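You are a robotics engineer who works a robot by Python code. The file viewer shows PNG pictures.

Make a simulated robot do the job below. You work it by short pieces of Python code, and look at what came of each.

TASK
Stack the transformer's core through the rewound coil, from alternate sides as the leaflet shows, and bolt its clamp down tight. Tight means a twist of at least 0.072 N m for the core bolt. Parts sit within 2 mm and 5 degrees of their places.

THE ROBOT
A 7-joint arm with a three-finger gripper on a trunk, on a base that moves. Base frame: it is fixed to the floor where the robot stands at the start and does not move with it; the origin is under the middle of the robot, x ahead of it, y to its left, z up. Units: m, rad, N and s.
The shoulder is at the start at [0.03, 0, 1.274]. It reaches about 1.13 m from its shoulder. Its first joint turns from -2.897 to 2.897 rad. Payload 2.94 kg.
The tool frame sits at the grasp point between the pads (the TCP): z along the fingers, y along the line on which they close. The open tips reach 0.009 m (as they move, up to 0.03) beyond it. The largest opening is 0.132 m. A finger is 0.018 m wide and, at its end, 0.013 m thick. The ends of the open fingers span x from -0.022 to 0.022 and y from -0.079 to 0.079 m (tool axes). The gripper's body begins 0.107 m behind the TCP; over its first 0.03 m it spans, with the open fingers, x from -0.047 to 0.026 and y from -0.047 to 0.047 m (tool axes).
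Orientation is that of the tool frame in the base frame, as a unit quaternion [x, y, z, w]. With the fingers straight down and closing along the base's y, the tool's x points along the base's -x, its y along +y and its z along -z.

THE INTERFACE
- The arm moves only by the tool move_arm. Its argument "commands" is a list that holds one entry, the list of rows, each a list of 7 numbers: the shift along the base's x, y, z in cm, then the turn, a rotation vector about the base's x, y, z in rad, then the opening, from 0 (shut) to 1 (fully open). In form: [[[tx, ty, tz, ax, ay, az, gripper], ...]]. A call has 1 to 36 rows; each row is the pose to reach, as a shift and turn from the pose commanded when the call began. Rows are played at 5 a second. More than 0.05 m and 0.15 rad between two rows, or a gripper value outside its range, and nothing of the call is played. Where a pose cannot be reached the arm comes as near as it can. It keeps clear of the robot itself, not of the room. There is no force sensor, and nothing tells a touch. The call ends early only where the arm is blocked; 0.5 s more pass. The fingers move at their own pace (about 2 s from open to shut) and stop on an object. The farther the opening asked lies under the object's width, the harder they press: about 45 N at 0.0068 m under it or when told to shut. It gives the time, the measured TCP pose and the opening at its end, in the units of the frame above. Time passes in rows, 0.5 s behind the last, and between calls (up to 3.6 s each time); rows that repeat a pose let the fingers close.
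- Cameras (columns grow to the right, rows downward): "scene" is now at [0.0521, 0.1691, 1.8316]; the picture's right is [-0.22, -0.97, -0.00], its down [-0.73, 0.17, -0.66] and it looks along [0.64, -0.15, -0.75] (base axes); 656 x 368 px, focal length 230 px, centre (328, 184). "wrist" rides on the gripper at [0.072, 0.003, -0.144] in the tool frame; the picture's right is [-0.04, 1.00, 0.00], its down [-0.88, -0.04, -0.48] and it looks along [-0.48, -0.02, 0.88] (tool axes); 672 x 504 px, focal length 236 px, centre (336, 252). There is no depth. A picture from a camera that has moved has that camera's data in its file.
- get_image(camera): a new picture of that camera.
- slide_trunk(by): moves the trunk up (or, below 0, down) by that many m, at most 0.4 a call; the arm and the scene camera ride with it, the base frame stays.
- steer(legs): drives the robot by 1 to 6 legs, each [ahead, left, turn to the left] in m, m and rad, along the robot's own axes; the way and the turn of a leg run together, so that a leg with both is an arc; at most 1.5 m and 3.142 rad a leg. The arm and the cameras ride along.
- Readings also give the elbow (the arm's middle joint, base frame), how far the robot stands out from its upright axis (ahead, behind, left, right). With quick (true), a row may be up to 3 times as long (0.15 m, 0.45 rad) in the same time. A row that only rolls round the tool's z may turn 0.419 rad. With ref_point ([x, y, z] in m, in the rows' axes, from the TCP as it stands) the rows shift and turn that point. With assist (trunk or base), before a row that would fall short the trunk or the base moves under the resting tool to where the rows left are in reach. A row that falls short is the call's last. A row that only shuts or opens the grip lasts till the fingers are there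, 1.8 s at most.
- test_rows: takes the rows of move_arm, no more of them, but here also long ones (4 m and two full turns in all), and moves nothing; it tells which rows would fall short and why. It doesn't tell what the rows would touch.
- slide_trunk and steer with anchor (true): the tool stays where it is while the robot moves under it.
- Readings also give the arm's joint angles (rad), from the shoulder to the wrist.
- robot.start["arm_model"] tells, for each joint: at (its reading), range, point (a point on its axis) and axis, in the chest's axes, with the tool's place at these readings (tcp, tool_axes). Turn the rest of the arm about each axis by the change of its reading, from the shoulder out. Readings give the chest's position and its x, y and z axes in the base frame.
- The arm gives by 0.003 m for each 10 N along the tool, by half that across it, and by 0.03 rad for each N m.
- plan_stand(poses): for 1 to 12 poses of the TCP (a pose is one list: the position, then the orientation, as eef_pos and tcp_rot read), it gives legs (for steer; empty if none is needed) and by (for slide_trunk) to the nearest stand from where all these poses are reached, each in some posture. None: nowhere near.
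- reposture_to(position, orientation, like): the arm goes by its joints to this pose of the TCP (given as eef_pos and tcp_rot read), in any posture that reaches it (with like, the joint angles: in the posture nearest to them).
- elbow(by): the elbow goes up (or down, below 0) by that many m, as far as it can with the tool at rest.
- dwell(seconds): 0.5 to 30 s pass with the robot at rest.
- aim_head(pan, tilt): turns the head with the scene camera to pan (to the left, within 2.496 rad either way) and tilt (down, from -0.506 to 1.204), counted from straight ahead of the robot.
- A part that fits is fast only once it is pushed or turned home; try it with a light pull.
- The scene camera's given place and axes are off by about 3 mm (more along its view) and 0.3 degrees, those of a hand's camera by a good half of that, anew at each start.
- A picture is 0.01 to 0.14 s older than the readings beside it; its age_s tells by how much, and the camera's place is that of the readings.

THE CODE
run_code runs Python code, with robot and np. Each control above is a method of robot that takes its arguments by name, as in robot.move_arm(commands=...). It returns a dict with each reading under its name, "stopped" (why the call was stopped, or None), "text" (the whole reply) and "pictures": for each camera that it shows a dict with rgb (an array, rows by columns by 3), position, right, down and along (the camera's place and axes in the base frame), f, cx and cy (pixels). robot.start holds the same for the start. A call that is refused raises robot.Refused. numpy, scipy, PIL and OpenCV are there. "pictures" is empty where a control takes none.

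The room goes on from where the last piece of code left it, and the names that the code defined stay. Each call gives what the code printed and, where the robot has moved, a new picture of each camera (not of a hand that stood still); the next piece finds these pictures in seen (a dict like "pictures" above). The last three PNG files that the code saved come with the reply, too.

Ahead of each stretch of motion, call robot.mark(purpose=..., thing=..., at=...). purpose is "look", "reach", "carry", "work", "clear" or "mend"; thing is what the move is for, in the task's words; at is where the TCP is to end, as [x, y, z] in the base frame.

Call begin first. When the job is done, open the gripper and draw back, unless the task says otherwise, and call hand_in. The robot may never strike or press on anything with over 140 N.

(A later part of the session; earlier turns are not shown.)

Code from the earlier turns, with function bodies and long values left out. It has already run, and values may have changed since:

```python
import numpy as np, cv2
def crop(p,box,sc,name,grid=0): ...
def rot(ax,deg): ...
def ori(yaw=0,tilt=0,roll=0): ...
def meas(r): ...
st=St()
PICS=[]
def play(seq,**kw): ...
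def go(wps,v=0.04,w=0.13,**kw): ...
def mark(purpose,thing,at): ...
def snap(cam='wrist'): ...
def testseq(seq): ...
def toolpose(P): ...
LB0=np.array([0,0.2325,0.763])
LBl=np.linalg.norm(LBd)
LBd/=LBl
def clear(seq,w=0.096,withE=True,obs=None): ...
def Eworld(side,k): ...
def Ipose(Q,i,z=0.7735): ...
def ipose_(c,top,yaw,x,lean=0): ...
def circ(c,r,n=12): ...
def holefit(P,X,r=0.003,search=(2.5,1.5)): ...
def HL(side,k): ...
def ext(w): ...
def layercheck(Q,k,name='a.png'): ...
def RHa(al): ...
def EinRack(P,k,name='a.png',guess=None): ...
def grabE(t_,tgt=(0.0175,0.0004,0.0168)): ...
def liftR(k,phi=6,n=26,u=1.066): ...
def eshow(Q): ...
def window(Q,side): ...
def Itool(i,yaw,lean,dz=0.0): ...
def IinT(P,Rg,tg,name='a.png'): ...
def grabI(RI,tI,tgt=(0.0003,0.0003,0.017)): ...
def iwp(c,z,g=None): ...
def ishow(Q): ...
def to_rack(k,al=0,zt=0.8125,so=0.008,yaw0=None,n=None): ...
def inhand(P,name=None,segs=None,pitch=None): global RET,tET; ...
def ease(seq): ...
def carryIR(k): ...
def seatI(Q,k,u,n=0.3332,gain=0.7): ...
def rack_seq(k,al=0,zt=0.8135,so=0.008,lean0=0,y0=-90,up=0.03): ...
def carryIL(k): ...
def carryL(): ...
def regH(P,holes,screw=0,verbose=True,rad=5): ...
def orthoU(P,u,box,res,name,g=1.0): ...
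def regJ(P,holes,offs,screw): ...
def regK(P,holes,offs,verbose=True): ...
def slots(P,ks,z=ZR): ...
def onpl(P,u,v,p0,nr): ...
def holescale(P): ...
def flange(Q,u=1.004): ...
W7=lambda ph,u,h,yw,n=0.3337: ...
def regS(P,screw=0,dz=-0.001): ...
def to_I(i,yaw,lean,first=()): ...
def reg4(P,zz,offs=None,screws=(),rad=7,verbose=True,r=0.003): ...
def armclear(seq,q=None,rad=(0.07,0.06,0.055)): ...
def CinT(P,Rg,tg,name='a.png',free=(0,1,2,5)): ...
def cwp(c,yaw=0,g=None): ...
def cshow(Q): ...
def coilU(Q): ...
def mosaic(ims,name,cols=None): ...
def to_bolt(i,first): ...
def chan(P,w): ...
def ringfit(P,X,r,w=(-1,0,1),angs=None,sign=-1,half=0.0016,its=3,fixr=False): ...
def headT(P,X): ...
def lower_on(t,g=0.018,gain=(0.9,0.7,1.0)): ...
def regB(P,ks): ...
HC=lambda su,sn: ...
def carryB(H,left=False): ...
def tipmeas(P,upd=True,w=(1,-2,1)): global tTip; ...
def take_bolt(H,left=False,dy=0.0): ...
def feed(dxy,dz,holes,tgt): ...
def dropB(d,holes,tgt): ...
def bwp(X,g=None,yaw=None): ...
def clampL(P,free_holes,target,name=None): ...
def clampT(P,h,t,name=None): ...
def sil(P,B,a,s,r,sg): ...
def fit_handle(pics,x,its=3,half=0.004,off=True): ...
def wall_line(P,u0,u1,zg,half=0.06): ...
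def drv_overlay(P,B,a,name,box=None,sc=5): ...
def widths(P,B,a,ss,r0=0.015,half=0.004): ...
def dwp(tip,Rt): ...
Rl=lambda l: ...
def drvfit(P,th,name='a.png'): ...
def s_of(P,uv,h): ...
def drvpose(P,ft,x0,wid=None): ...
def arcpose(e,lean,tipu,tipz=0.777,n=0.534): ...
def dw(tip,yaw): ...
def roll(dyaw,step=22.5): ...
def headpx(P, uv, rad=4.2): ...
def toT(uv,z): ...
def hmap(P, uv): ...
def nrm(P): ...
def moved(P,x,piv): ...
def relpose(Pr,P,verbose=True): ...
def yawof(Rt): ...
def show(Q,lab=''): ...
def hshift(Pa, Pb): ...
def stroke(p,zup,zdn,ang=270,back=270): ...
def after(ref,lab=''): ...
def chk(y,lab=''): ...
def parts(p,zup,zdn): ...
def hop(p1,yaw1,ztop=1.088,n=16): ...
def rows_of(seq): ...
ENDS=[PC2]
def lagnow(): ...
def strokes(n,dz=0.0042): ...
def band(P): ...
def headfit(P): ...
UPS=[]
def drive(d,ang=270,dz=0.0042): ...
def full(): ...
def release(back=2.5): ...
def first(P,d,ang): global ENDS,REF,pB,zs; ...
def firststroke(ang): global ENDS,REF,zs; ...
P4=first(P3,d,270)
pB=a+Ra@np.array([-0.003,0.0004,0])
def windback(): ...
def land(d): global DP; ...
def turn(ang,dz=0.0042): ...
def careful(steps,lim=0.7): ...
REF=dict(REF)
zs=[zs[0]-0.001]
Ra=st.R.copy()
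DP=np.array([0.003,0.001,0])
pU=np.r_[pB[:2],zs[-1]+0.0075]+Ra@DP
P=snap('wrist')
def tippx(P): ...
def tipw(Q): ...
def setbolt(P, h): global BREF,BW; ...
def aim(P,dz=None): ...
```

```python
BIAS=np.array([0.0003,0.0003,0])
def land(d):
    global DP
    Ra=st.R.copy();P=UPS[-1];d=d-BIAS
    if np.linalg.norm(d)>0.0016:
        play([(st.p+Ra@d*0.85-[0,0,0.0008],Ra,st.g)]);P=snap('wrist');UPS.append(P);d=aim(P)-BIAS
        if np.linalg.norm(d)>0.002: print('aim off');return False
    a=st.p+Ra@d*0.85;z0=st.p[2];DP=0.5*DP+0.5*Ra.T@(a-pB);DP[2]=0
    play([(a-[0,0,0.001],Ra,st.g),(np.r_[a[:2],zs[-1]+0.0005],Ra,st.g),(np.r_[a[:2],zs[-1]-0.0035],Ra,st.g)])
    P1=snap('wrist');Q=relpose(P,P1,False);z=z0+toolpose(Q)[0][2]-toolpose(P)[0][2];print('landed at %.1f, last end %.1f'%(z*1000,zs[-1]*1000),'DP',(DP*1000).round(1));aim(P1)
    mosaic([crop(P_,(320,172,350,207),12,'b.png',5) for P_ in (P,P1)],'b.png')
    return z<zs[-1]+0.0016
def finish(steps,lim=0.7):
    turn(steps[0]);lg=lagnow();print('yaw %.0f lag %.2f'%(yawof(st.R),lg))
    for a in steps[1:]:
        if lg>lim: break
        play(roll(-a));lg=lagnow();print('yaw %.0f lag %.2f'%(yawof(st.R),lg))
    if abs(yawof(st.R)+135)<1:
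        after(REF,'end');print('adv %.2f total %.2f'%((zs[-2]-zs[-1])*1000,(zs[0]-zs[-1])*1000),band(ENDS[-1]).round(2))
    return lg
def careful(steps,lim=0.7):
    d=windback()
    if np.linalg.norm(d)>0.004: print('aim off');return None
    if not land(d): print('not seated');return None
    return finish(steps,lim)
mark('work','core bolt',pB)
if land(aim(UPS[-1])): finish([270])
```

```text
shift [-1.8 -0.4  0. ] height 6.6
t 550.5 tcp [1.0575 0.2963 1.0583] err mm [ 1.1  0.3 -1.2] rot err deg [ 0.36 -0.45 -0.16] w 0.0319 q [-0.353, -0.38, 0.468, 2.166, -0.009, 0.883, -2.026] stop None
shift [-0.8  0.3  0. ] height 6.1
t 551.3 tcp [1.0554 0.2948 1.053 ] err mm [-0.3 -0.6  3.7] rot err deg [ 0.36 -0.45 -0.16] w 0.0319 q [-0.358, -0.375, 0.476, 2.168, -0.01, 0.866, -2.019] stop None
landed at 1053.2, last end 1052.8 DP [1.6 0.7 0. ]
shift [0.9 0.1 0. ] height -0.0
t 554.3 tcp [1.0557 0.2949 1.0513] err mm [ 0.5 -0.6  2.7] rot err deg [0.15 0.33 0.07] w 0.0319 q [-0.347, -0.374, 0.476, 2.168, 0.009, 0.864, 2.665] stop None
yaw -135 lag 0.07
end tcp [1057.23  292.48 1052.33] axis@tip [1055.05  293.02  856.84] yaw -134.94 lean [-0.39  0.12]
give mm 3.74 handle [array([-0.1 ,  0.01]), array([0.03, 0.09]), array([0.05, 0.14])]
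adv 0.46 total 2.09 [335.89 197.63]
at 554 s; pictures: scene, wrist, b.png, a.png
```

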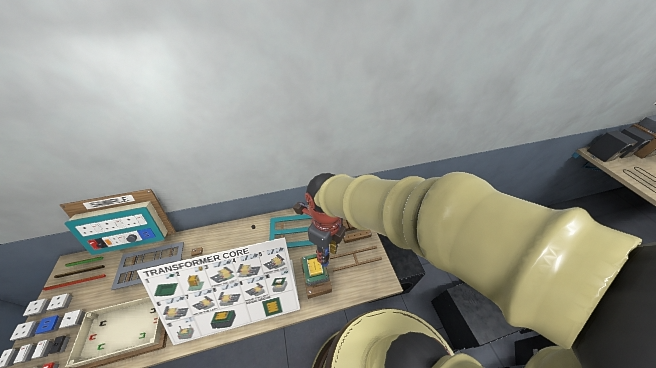

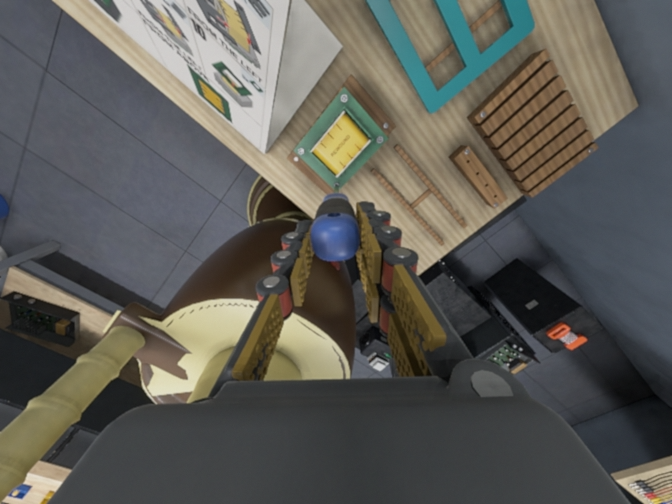

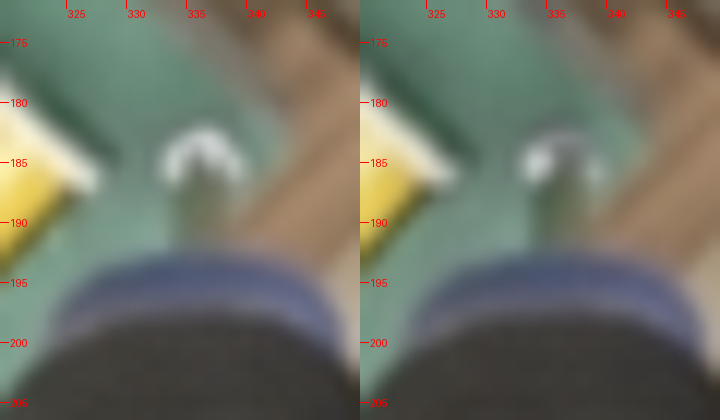

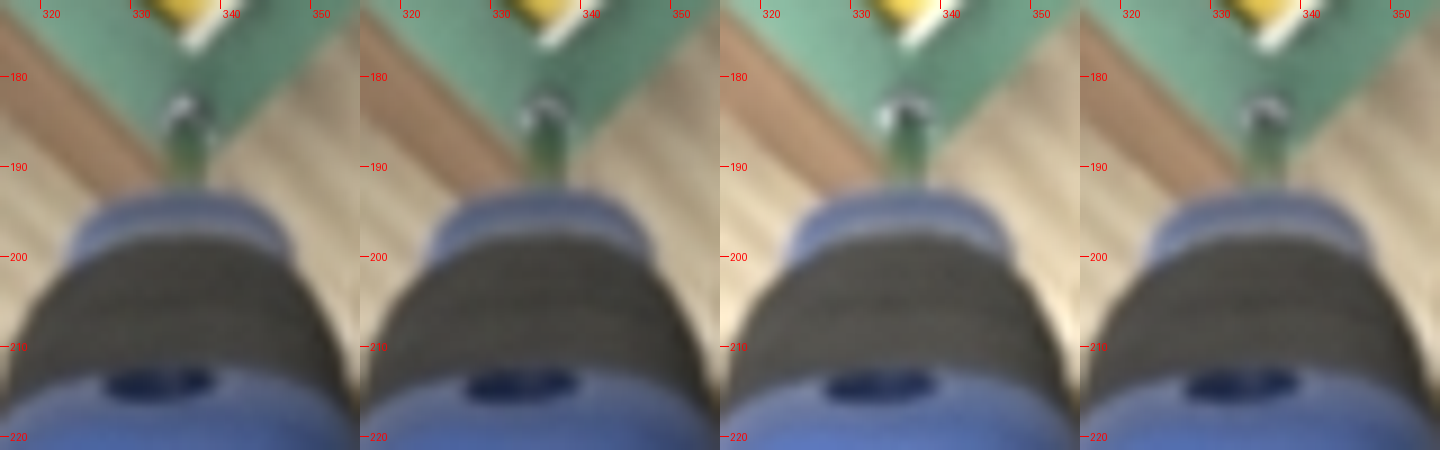

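```python
DP=np.array([0.0024,0.0008,0])
lg=careful([270])
if lg is not None and lg<0.7 and 0.3<(zs[-2]-zs[-1])*1000<1.1: lg=careful([135,135])
```

```text
t 557.5 tcp [1.0574 0.2959 1.0572] err mm [-0.1 -0.6 -1.6] rot err deg [ 0.13 -0.34 -0.05] w 0.0319 q [-0.353, -0.377, 0.468, 2.162, -0.007, 0.885, -2.03] stop None
shift [0.1 0.3 0. ] height 5.4
t 558.3 tcp [1.0573 0.295  1.0521] err mm [-0.1 -1.4  3.3] rot err deg [ 0.05 -0.25 -0.28] w 0.0319 q [-0.351, -0.372, 0.476, 2.166, -0.007, 0.867, -2.028] stop None
landed at 1052.7, last end 1052.3 DP [2.3 0.8 0. ]
shift [0.4 0.4 0. ] height -0.8
t 561.4 tcp [1.0564 0.2951 1.0517] err mm [ 1.1 -0.3  3.6] rot err deg [-0.08  0.35  0.15] w 0.0319 q [-0.347, -0.372, 0.478, 2.168, 0.009, 0.866, 2.663] stop None
yaw -135 lag 0.15
end tcp [1057.7   292.33 1051.95] axis@tip [1055.61  292.49  856.46] yaw -134.90 lean [-0.36  0.  ]
give mm 3.82 handle [array([-0.1 , -0.22]), array([0.02, 0.23]), array([0.04, 0.17])]
adv 0.38 total 2.47 [335.99 197.43]
t 564.7 tcp [1.0574 0.295  1.0571] err mm [ 0.  -1.5 -1.3] rot err deg [-0.02 -0.16 -0.16] w 0.0319 q [-0.351, -0.379, 0.469, 2.166, -0.003, 0.881, -2.033] stop None
shift [-0.3 -0.2  0. ] height 4.7
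t 565.8 tcp [1.0574 0.2957 1.0504] err mm [ 0.7 -0.7  2. ] rot err deg [ 0.    0.   -0.28] w 0.0319 q [-0.349, -0.372, 0.478, 2.166, 0.0, 0.866, -2.033] stop None
landed at 1052.7, last end 1051.9 DP [2.  0.6 0. ]
shift [0.9 0.1 0. ] height -1.2
t 567.7 tcp [1.0541 0.2946 1.0505] err mm [-1.1 -0.9  2.8] rot err deg [-0.59 -0.59  0.38] w 0.0319 q [-0.361, -0.361, 0.478, 2.157, -0.009, 0.878, 0.33] stop None
yaw -0 lag 0.38
t 569.3 tcp [1.0548 0.2944 1.0502] err mm [-0.4 -1.   2.5] rot err deg [-0.09  0.24  0.15] w 0.0319 q [-0.349, -0.372, 0.48, 2.168, 0.007, 0.864, 2.667] stop None
yaw -135 lag 0.15
end tcp [1057.48  292.13 1051.25] axis@tip [1055.54  292.5   855.76] yaw -134.98 lean [-0.32  0.07]
give mm 3.50 handle [array([-0.1, -0.2]), array([0.01, 0.26]), array([0.01, 0.17])]
adv 0.70 total 3.17 [335.98 197.43]
at 569 s; pictures: scene, wrist, b.png, a.png
```

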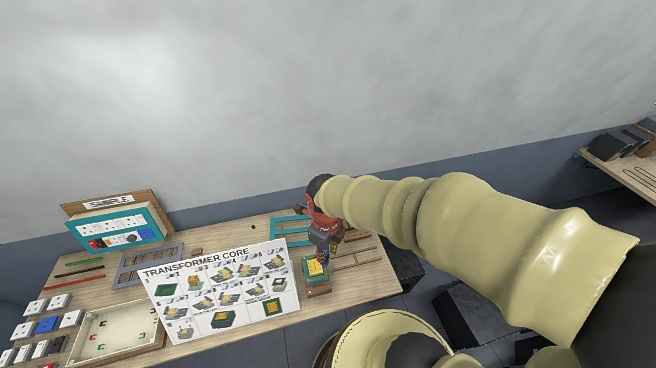

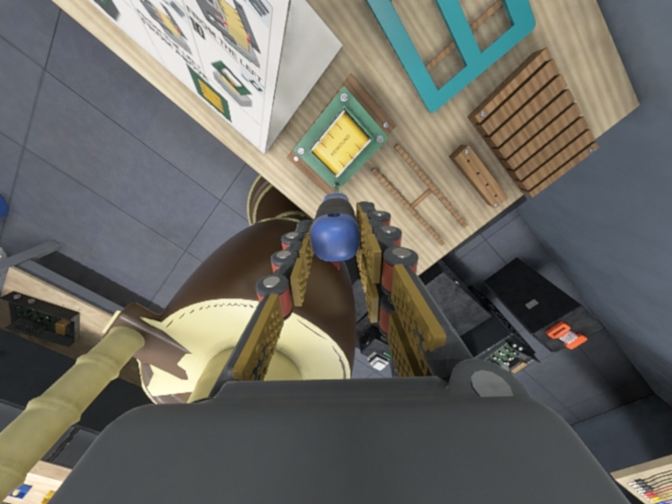

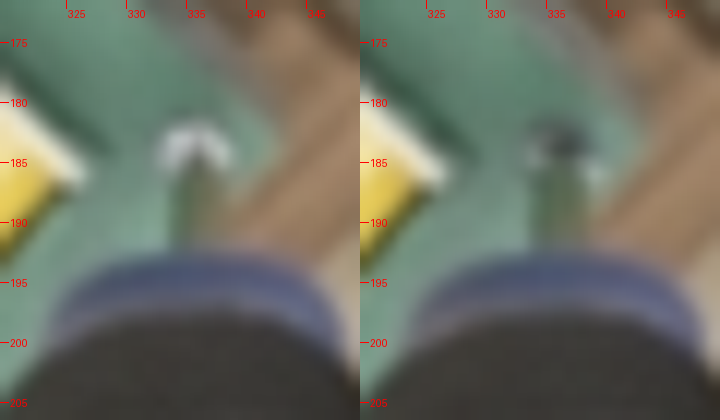

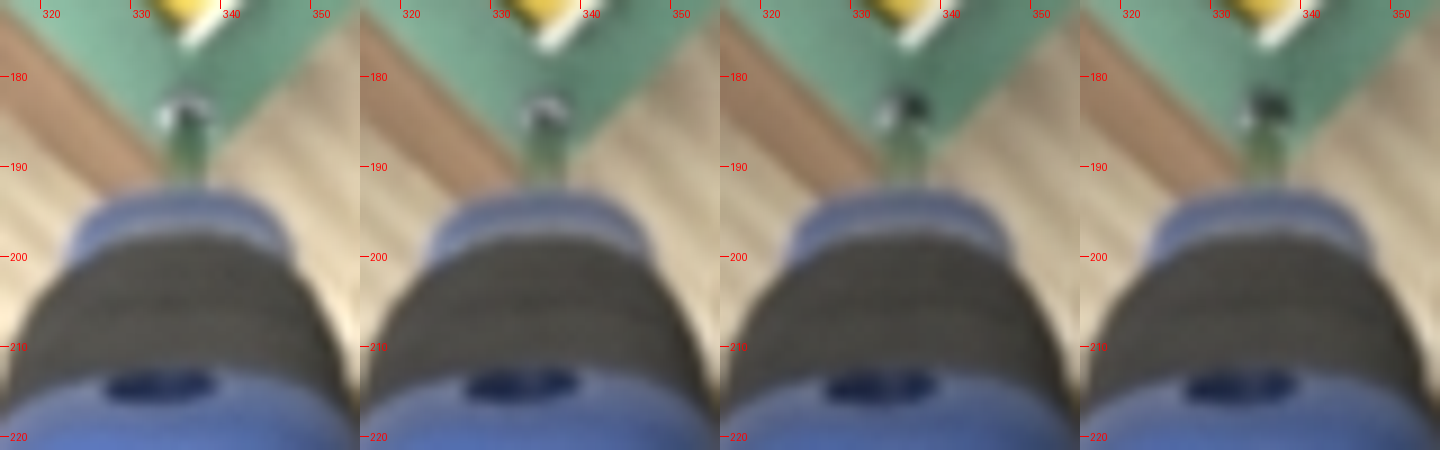

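```python
lg=careful([90,45,45,45,45],lim=0.75)
P=snap('wrist');crop(P,(300,150,372,230),10,'a.png',10)
```

```text
t 572.4 tcp [1.0568 0.2951 1.0574] err mm [-0.3 -1.4 -0.3] rot err deg [-0.11 -0.23 -0.16] w 0.0319 q [-0.351, -0.375, 0.469, 2.162, -0.002, 0.885, -2.032] stop None
shift [ 0.9 -0.2  0. ] height 4.8
t 573.4 tcp [1.057  0.2971 1.0517] err mm [-0.1 -0.   4. ] rot err deg [-0.34 -0.13  0.07] w 0.0319 q [-0.349, -0.363, 0.478, 2.161, 0.0, 0.869, -2.042] stop None
landed at 1051.1, last end 1051.2 DP [2.3 0.4 0. ]
shift [0.8 0.4 0. ] height -1.8
t 574.9 tcp [1.0561 0.2958 1.0515] err mm [0.9 0.4 4.5] rot err deg [-0.28 -0.43 -0.02] w 0.0319 q [-0.36, -0.365, 0.48, 2.161, -0.007, 0.871, -0.454] stop None
yaw 45 lag -0.02
t 575.8 tcp [1.0562 0.2956 1.0515] err mm [1.  0.2 4.5] rot err deg [-0.43 -0.55  0.48] w 0.0319 q [-0.36, -0.363, 0.48, 2.159, -0.007, 0.873, 0.326] stop None
yaw -0 lag 0.48
t 576.6 tcp [1.0559 0.2951 1.0515] err mm [ 0.7 -0.3  4.5] rot err deg [-0.39 -0.61  0.88] w 0.0319 q [-0.361, -0.363, 0.478, 2.161, -0.009, 0.874, 1.107] stop None
yaw -45 lag 0.88
at 577 s; pictures: scene, wrist, b.png, a.png
```

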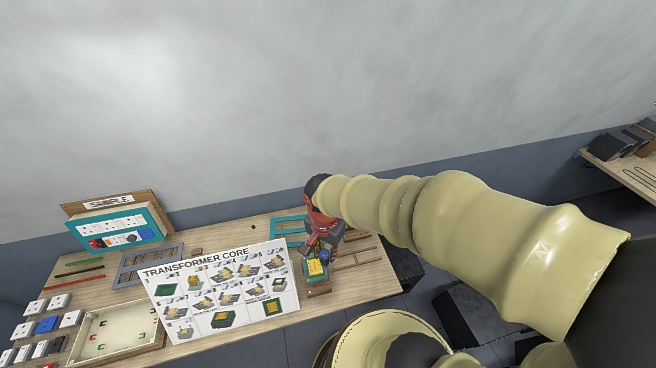

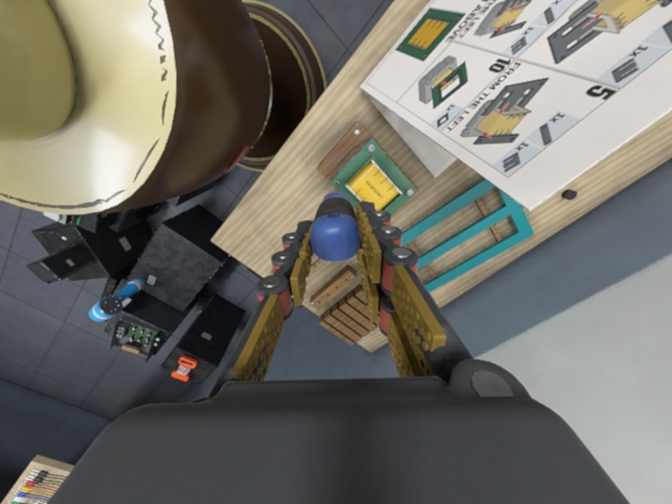

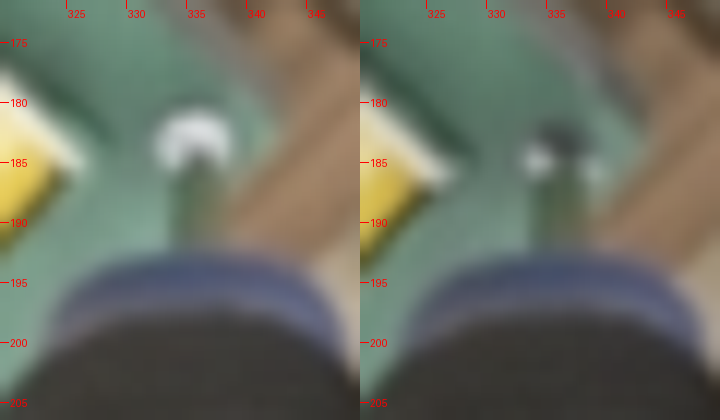

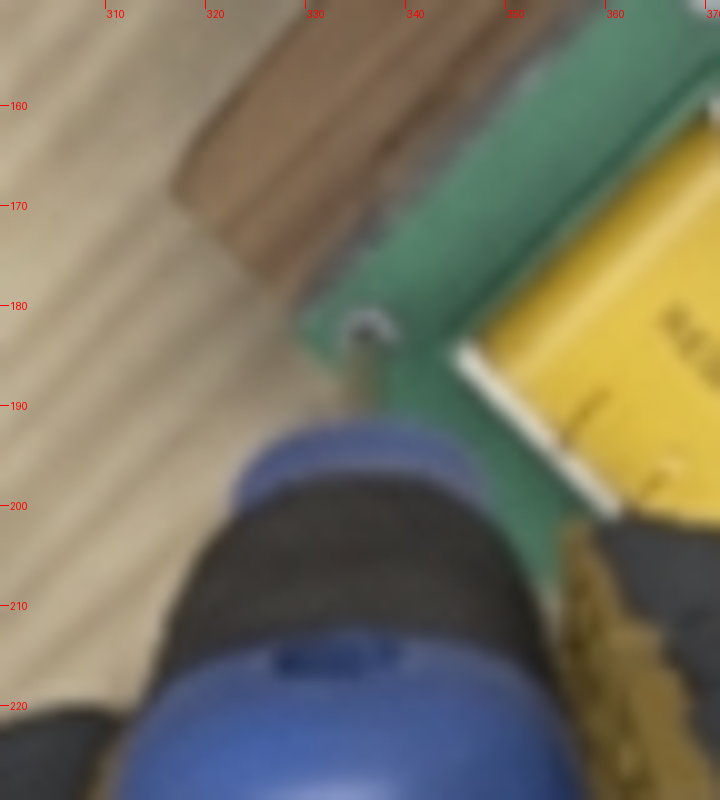

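```python
def release(back=2.4):
    P0=snap('wrist');zseat=st.p[2]+0.0039
    Rr=rot('z',back)@st.R;pU=np.r_[st.p[:2],zseat+0.003]
    mark('clear','core bolt',pU)
    play([(st.p.copy(),Rr,st.g),(st.p+[0,0,0.001],Rr,st.g),(np.r_[st.p[:2],zseat],Rr,st.g),(pU,Rr,st.g)])
    P=snap('wrist');mosaic([crop(P_,(300,130,400,230),7,'a.png',10) for P_ in (P0,P)],'a.png');return P0,P
PT3,PE3=release()
h=HC(-1,1)
clear([(np.array([h[0]-0.002,h[1],1.047]),ori(y),st.g) for y in range(-135,181,15)],0.032,False)
print(LB0,LBd,LBl,LB0+LBd*LBl)
```

```text
t 577.9 tcp [1.0564 0.2936 1.0523] err mm [ 1.2 -1.8 -1.6] rot err deg [-0.23  0.1  -0.02] w 0.0319 q [-0.349, -0.374, 0.476, 2.166, 0.003, 0.874, 1.061] stop None
{'single-leaf': np.float64(16.5), 'pair-leaf': np.float64(10.1)}
[0.     0.2325 0.763 ] [0.     0.5013 0.8653] 0.30302219390665086 [0.     0.3844 1.0252]
at 578 s; pictures: scene, wrist, a.png
```

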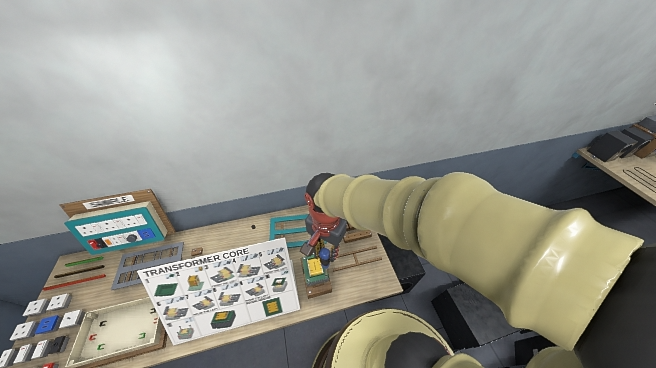

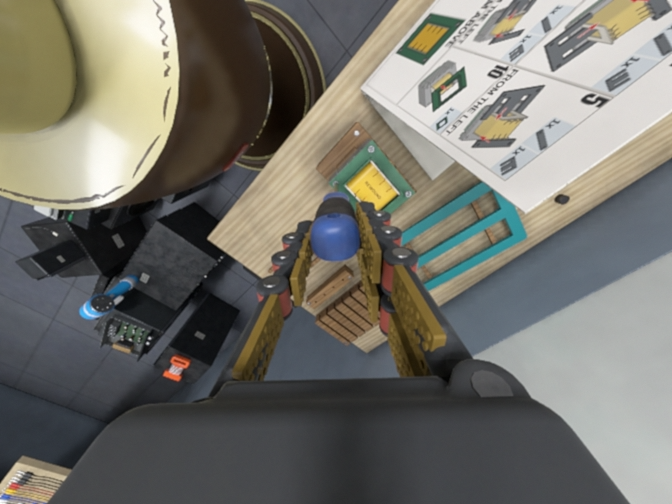

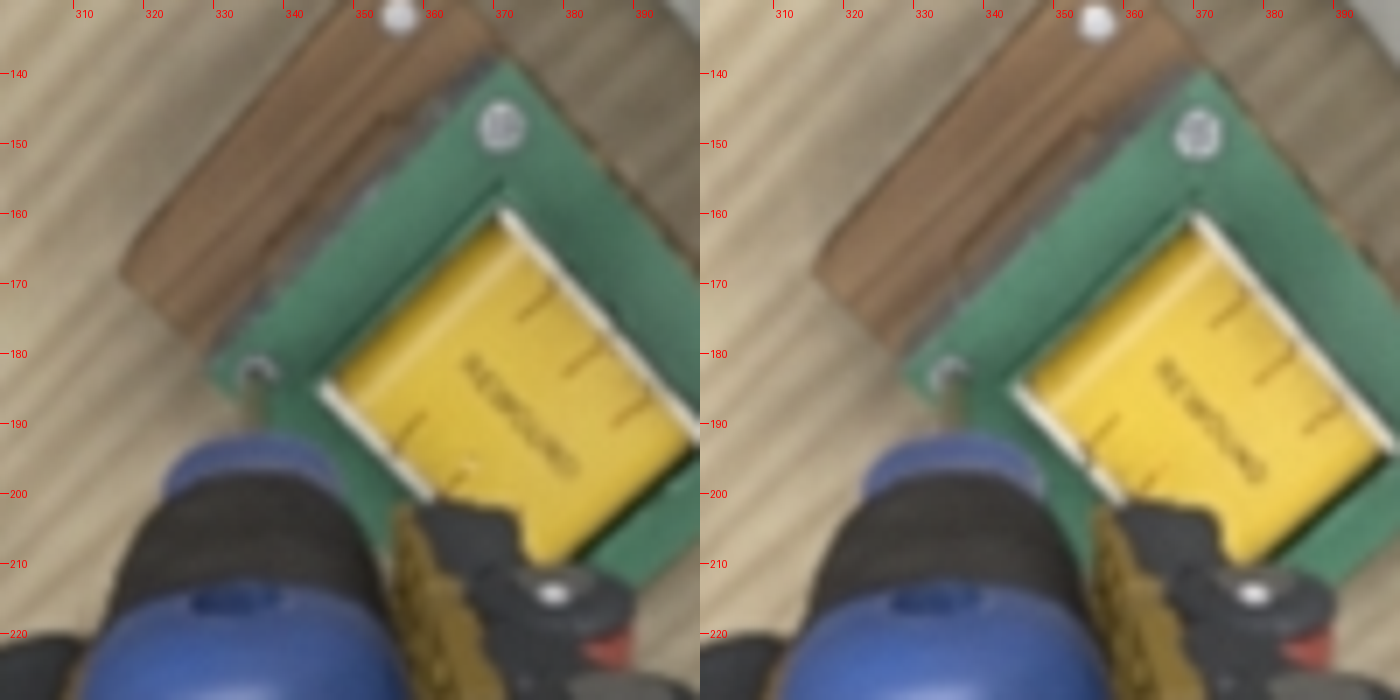

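```python
mark('clear','core bolt',st.p+[0,0,0.004])
go([(st.p+[0,0,0.004],None,None,0.002)]);ez=(meas(st.r)[0]-st.p)[2]
if ez>-0.0027:
    h=HC(-1,1);p4=np.array([h[0]-0.002,h[1]+0.004,1.0655])
    seq=hop(p4,179.9,ztop=1.088,n=15);armclear(seq);clear(seq,0.032,False)
    if testseq(seq):
        mark('carry','screwdriver',p4)
        play(seq,quick=True)
        PF0=snap('wrist');show(PF0);print(headfit(PF0),tippx(PF0))
        crop(PF0,(316,165,356,215),14,'a.png',10)
```

```text
t 578.6 tcp [1.0551 0.2951 1.0562] err mm [-0.1 -0.3 -1.7] rot err deg [-0.23  0.1  -0.02] w 0.0319 q [-0.349, -0.374, 0.469, 2.162, 0.005, 0.887, 1.061] stop None
arm-leaf 183 arm-wall 241 q end [-0.42 -0.15  0.45  1.92  0.    0.92 -2.75] j6 min 0.91
{'single-leaf': np.float64(20.1)}
every row is in reach
t 581.9 tcp [0.9917 0.3753 1.0639] err mm [-0.6 -1.9 -1.6] rot err deg [ 0.1  -0.06 -0.19] w 0.0319 q [-0.435, -0.161, 0.454, 1.929, -0.002, 0.913, -2.731] stop None
 tcp [ 992.19  374.28 1065.55] axis@tip [992.06 375.36 870.05] yaw 179.51 lean [0.1  0.11]
[336.9619 183.3313] [335.8218 183.9931]
at 582 s; pictures: scene, wrist, a.png
```

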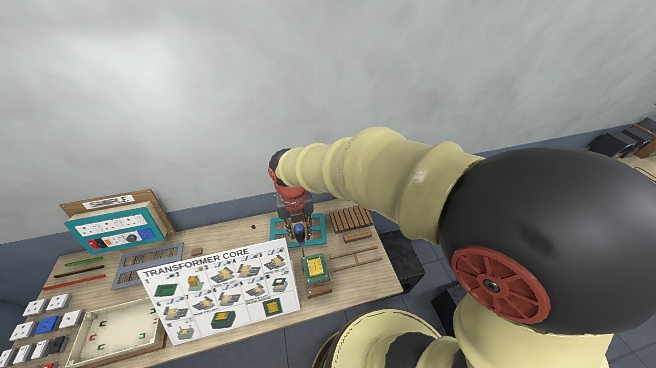

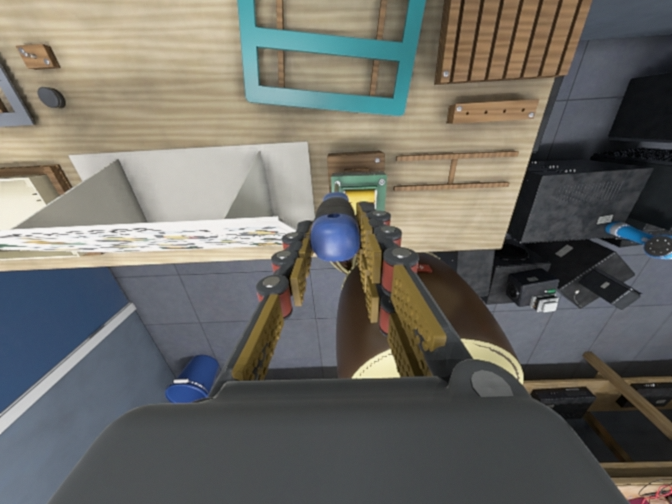

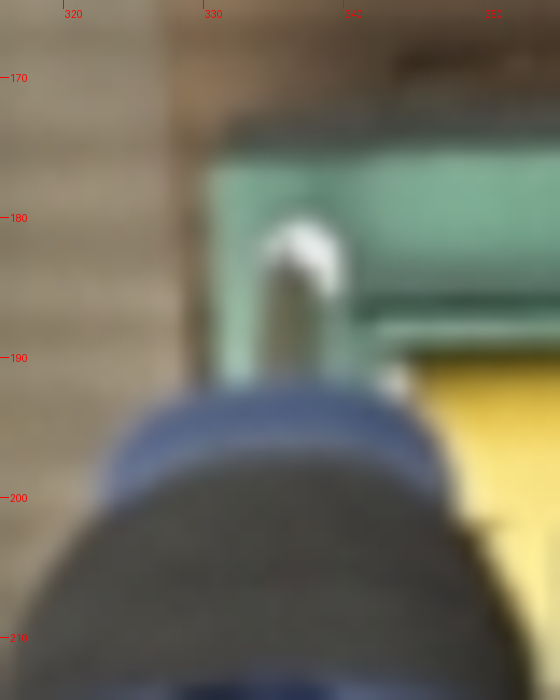

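```python
setbolt(PF0,0.0100);UPS.append(PF0);d=aim(PF0)
Ra=st.R.copy();mark('work','core bolt',np.r_[(st.p+Ra@d)[:2],1.052])
play([(st.p+Ra@(d-BIAS*[1,0.5,0])*0.9-[0,0,0.002],Ra,st.g)]);P=snap('wrist');UPS.append(P);d=aim(P)
pB=st.p.copy();zs=[1.0555];DP=np.zeros(3)
ok=land(d);print(ok,tippx(PICS[-1]))
if ok:
    tp=tippx(PICS[-1]);pB=st.p+Ra@np.array([(183.6-tp[1])*0.00143,(tp[0]-335.5)*0.0007,0]);pB[2]=1.0513
    DP=np.array([0.001,0.0003,0]);firststroke(314.9)
```

```text
shift [-1.3  1.6  0. ] height 10.0
t 582.4 tcp [0.9939 0.3749 1.062 ] err mm [ 0.3 -0.9 -1.5] rot err deg [ 0.2  -0.11  0.32] w 0.0319 q [-0.435, -0.166, 0.457, 1.937, -0.002, 0.908, -2.74] stop None
shift [ 0.9 -0.2  0. ] height 8.0
t 583.1 tcp [0.9939 0.3752 1.0541] err mm [ 0.7 -1.1  2.1] rot err deg [0.16 0.04 0.16] w 0.0319 q [-0.433, -0.155, 0.466, 1.936, 0.0, 0.89, -2.74] stop None
landed at 1055.8, last end 1055.5 DP [ 0.3 -0.2  0. ]
shift [0.7 0.9 0. ] height 0.2
True [335.5275 184.4161]
t 586.6 tcp [0.994  0.3747 1.0537] err mm [ 0.8 -0.4  2.4] rot err deg [ 0.13  0.1  -0.02] w 0.0319 q [-0.433, -0.159, 0.475, 1.932, 0.003, 0.89, 2.756] stop None
 tcp [ 994.53  373.65 1054.29] axis@tip [993.25 374.14 858.8 ] yaw -134.99 lean [-0.13  0.1 ]
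[335.8094 197.123 ] [0.9932 0.3751 1.0513]
at 587 s; pictures: scene, wrist, b.png, a.png
```

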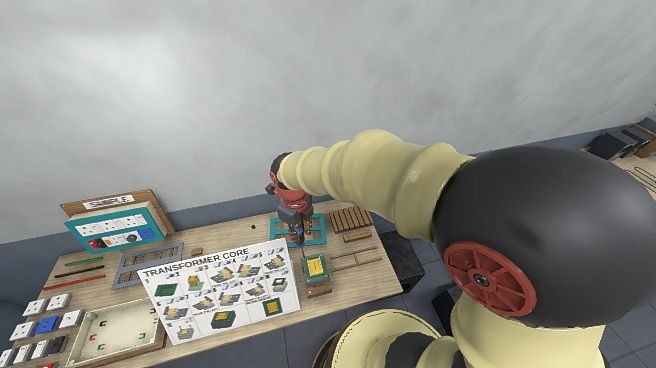

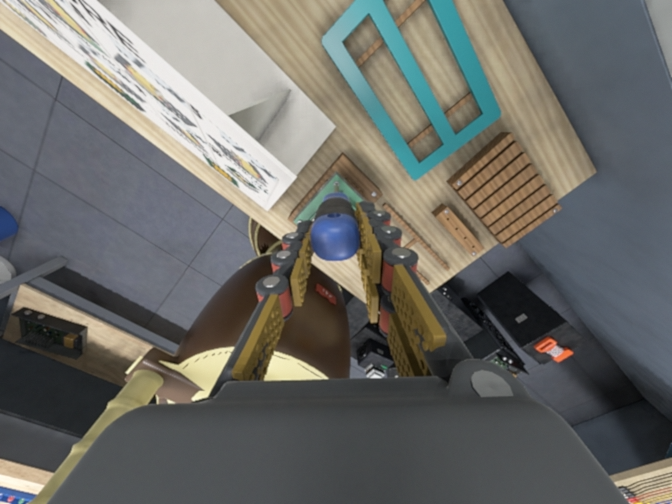

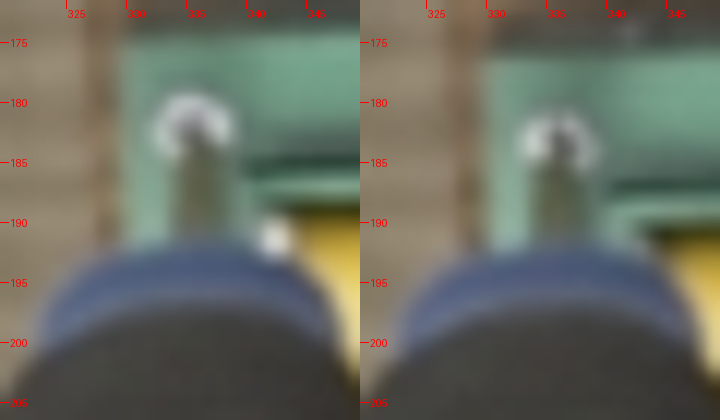

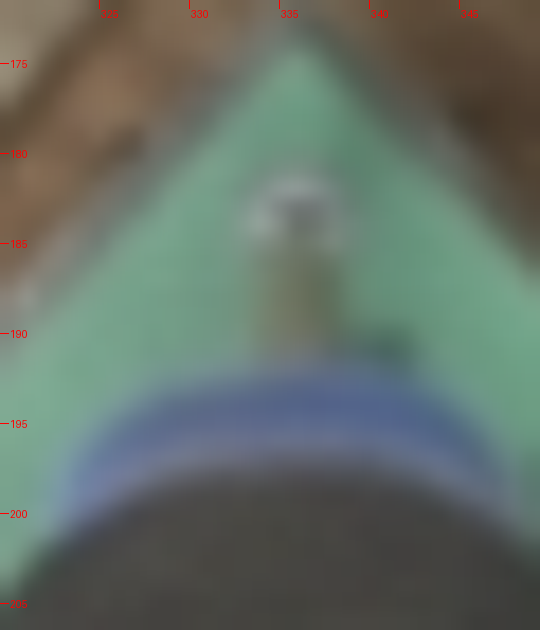

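```python
zs=[1.0548];REF=dict(REF);REF['position']=REF['position']+[0,0,1.0548-toolpose(REF)[0][2]]
DP=np.array([0.0015,0.0003,0]);d=windback();P=UPS[-1];print(headfit(P),tippx(P))
crop(P,(320,172,350,207),18,'a.png',5)
```

```text
t 590.2 tcp [0.9956 0.3745 1.0607] err mm [ 1.2 -1.5 -0.6] rot err deg [ 0.13 -0.34 -0.28] w 0.0319 q [-0.433, -0.169, 0.471, 1.929, -0.005, 0.908, -1.948] stop None
shift [-0.1 -2.2  0. ] height 7.2
[334.7112 183.6709] [335.7176 184.7249]
at 590 s; pictures: scene, wrist, a.png
```

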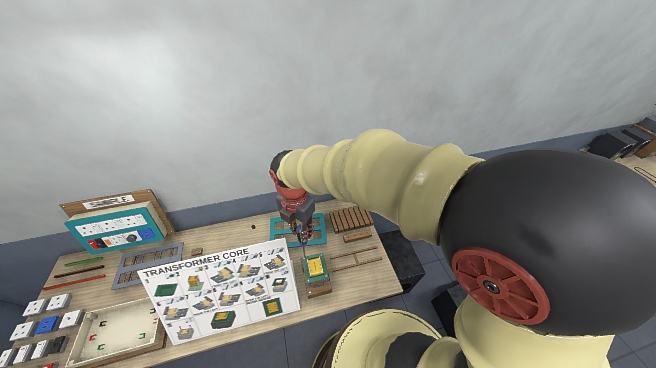

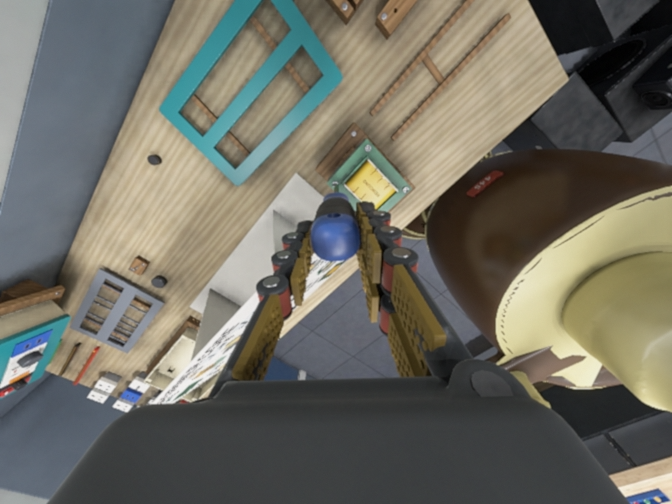

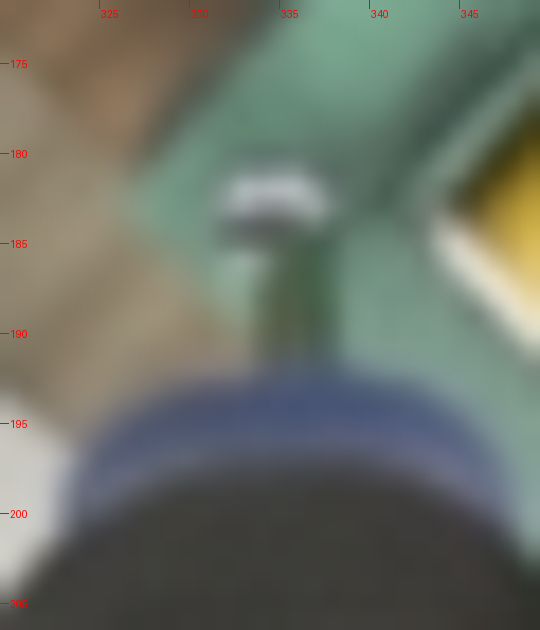

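```python
setbolt(P,0.0065);d=aim(P)
if land(d): finish([270])
```

```text
shift [ 0.1 -1.4  0. ] height 6.5
t 590.8 tcp [0.9942 0.374  1.0591] err mm [ 0.8 -2.8 -1.4] rot err deg [ 0.13 -0.34 -0.28] w 0.0319 q [-0.433, -0.168, 0.471, 1.929, -0.005, 0.906, -1.946] stop None
shift [ 0.2 -1.2  0. ] height 5.5
t 591.6 tcp [0.993  0.3758 1.0533] err mm [ 0.7 -1.9  2. ] rot err deg [-0.04 -0.32 -0.16] w 0.0319 q [-0.435, -0.155, 0.478, 1.925, -0.003, 0.895, -1.946] stop None
landed at 1054.7, last end 1054.8 DP [ 1.4 -1.   0. ]
shift [1.3 1.  0. ] height -0.4
t 594.6 tcp [0.9928 0.3728 1.0545] err mm [-0.4 -2.3  3.9] rot err deg [0.58 0.05 0.24] w 0.0319 q [-0.436, -0.175, 0.487, 1.937, -0.002, 0.88, 2.756] stop None
yaw -135 lag 0.24
end tcp [ 994.83  371.84 1054.21] axis@tip [993.21 374.24 858.73] yaw -134.74 lean [-0.23  0.66]
give mm 3.61 handle [array([-0.  ,  0.03]), array([0.02, 0.  ]), array([0.01, 0.01])]
adv 0.59 total 0.59 [335.82 197.26]
at 595 s; pictures: scene, wrist, b.png, a.png
```

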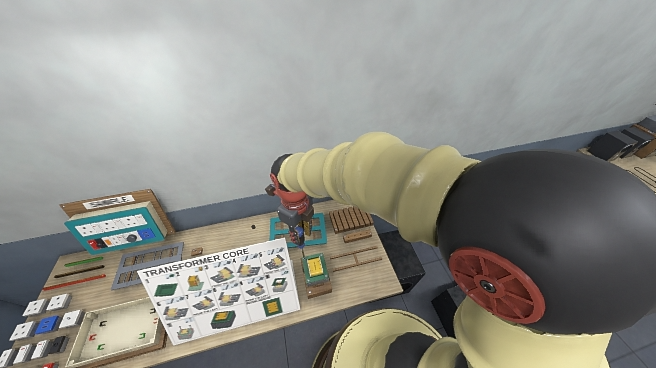

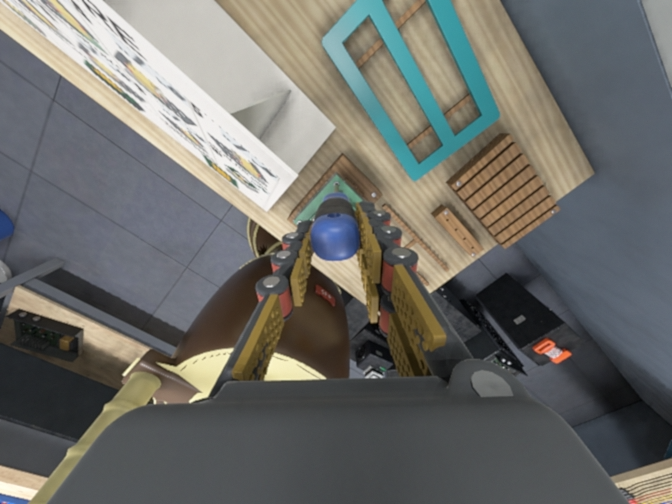

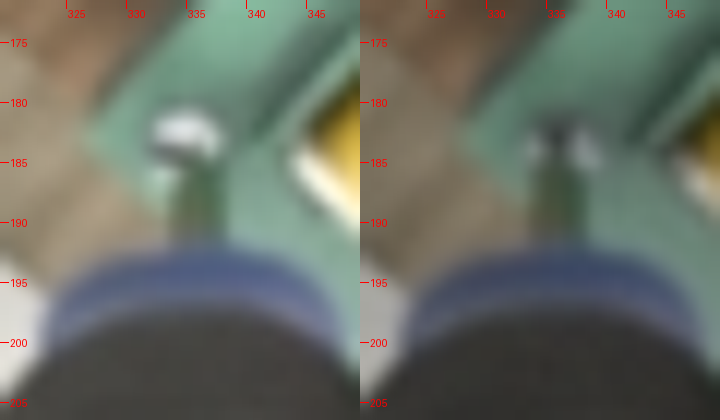

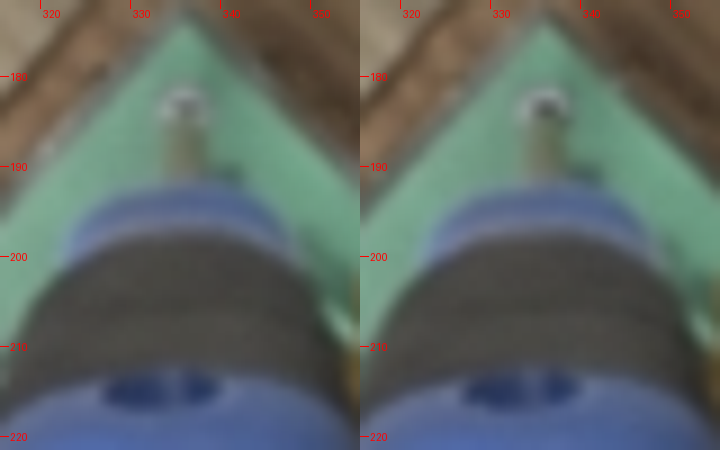

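```python
BIAS=np.array([0.0006,0.0005,0]);dd=np.array([0,0.0008,0]);pB=pB+dd;DP=DP-ori(135).T@dd
for k in range(2):
    lg=careful([270])
    if lg is None or lg>0.7 or not 0.3<(zs[-2]-zs[-1])*1000<1.1: print('check');break
```

```text
t 597.9 tcp [0.9941 0.3742 1.0599] err mm [ 0.6 -2.6 -0.8] rot err deg [ 0.04 -0.41 -0.16] w 0.0319 q [-0.436, -0.171, 0.478, 1.92, -0.005, 0.911, -1.946] stop None
shift [1.4 0.1 0. ] height 6.7
t 598.7 tcp [0.9937 0.3766 1.0524] err mm [ 0.  -0.9  1.7] rot err deg [-0.02 -0.16 -0.28] w 0.0319 q [-0.433, -0.162, 0.489, 1.922, -0.003, 0.894, -1.948] stop None
landed at 1053.1, last end 1054.2 DP [ 1.1 -0.6  0. ]
shift [1.6 0.5 0. ] height -1.0
t 601.8 tcp [0.9932 0.3744 1.0523] err mm [-0.  -1.4  2.3] rot err deg [0.04 0.34 0.24] w 0.0319 q [-0.429, -0.169, 0.492, 1.923, 0.007, 0.888, 2.744] stop None
yaw -135 lag 0.24
end tcp [ 995.26  373.8  1053.92] axis@tip [993.06 374.37 858.43] yaw -134.67 lean [-0.4   0.13]
give mm 3.91 handle [array([-0.01,  0.14]), array([ 0.03, -0.03]), array([-0.02, -0.  ])]
adv 0.29 total 0.88 [335.81 197.37]
check
at 602 s; pictures: scene, wrist, b.png, a.png
```

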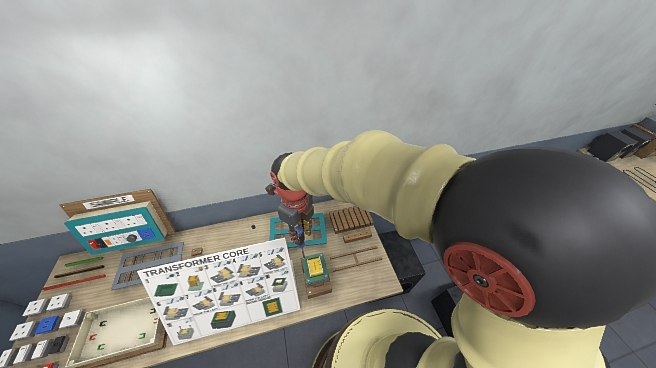

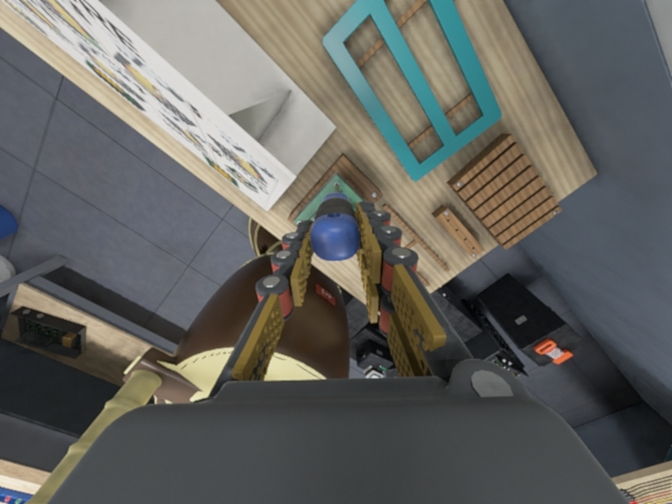

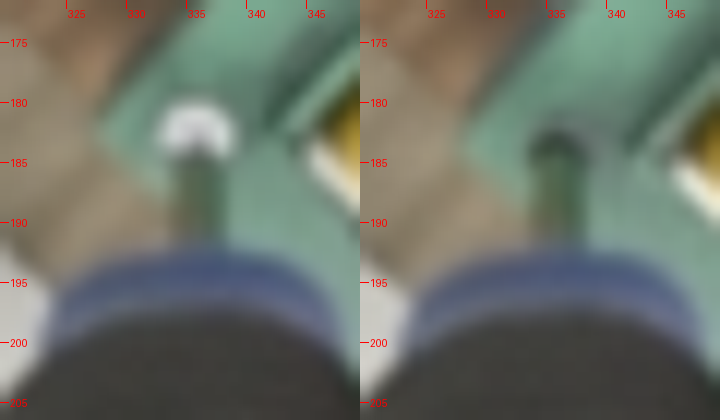

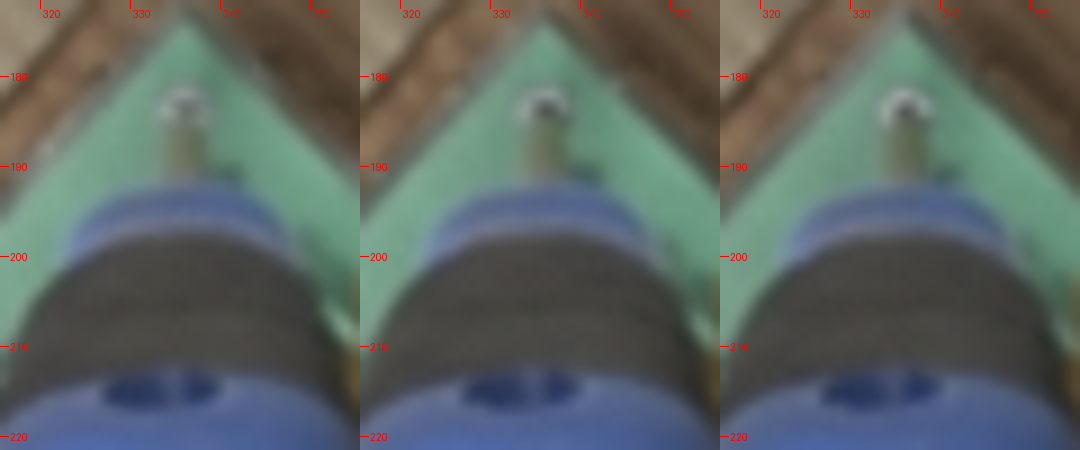

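```python
BIAS=np.array([0.0009,0.0005,0])
for k in range(2):
    lg=careful([270])
    if lg is None or lg>0.7 or not 0.25<(zs[-2]-zs[-1])*1000<1.2: print('check');break
```

```text
t 605.1 tcp [0.9935 0.3758 1.0585] err mm [-0.1 -1.3 -1.9] rot err deg [ 0.07 -0.09 -0.16] w 0.0319 q [-0.431, -0.173, 0.485, 1.918, 0.0, 0.906, -1.953] stop None
shift [1.5 1.2 0. ] height 5.1
t 606.2 tcp [0.9931 0.3758 1.0521] err mm [-1.2 -1.2  1.7] rot err deg [0.25 0.05 0.07] w 0.0319 q [-0.429, -0.169, 0.494, 1.923, 0.002, 0.887, -1.96] stop None
landed at 1053.5, last end 1053.9 DP [ 1.4 -0.3  0. ]
shift [1.7 0.6 0. ] height -1.6
t 609.3 tcp [0.9932 0.3747 1.0523] err mm [-0.  -1.2  2.6] rot err deg [0.28 0.43 0.24] w 0.0319 q [-0.429, -0.175, 0.496, 1.929, 0.007, 0.881, 2.745] stop None
yaw -135 lag 0.24
end tcp [ 995.77  372.81 1053.35] axis@tip [993.12 374.29 857.87] yaw -134.66 lean [-0.53  0.4 ]
give mm 3.63 handle [array([-0.02,  0.1 ]), array([0.03, 0.  ]), array([-0.01,  0.01])]
adv 0.57 total 1.45 [335.92 197.42]
t 612.6 tcp [0.9943 0.3758 1.0579] err mm [ 0.4 -1.3 -2. ] rot err deg [ 0.21 -0.27 -0.28] w 0.0319 q [-0.433, -0.173, 0.487, 1.918, -0.005, 0.906, -1.948] stop None
shift [1.  0.3 0. ] height 4.8
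t 613.9 tcp [0.9932 0.3761 1.0523] err mm [-0.7 -1.2  2.4] rot err deg [ 0.05 -0.25  0.29] w 0.0319 q [-0.433, -0.166, 0.496, 1.918, -0.003, 0.892, -1.957] stop None
landed at 1052.6, last end 1053.4 DP [ 1.4 -0.4  0. ]
shift [1.5 0.6 0. ] height -2.3
t 616.9 tcp [0.9922 0.3739 1.0514] err mm [-1.  -1.9  2.2] rot err deg [0.37 0.19 0.24] w 0.0319 q [-0.433, -0.176, 0.499, 1.927, 0.002, 0.88, 2.751] stop None
yaw -135 lag 0.24
end tcp [ 994.59  372.57 1052.25] axis@tip [992.62 374.75 856.77] yaw -134.66 lean [-0.33  0.6 ]
give mm 3.10 handle [array([0.02, 0.25]), array([ 0.03, -0.01]), array([ 0.01, -0.  ])]
adv 1.10 total 2.55 [335.91 197.58]
at 617 s; pictures: scene, wrist, b.png, a.png
```

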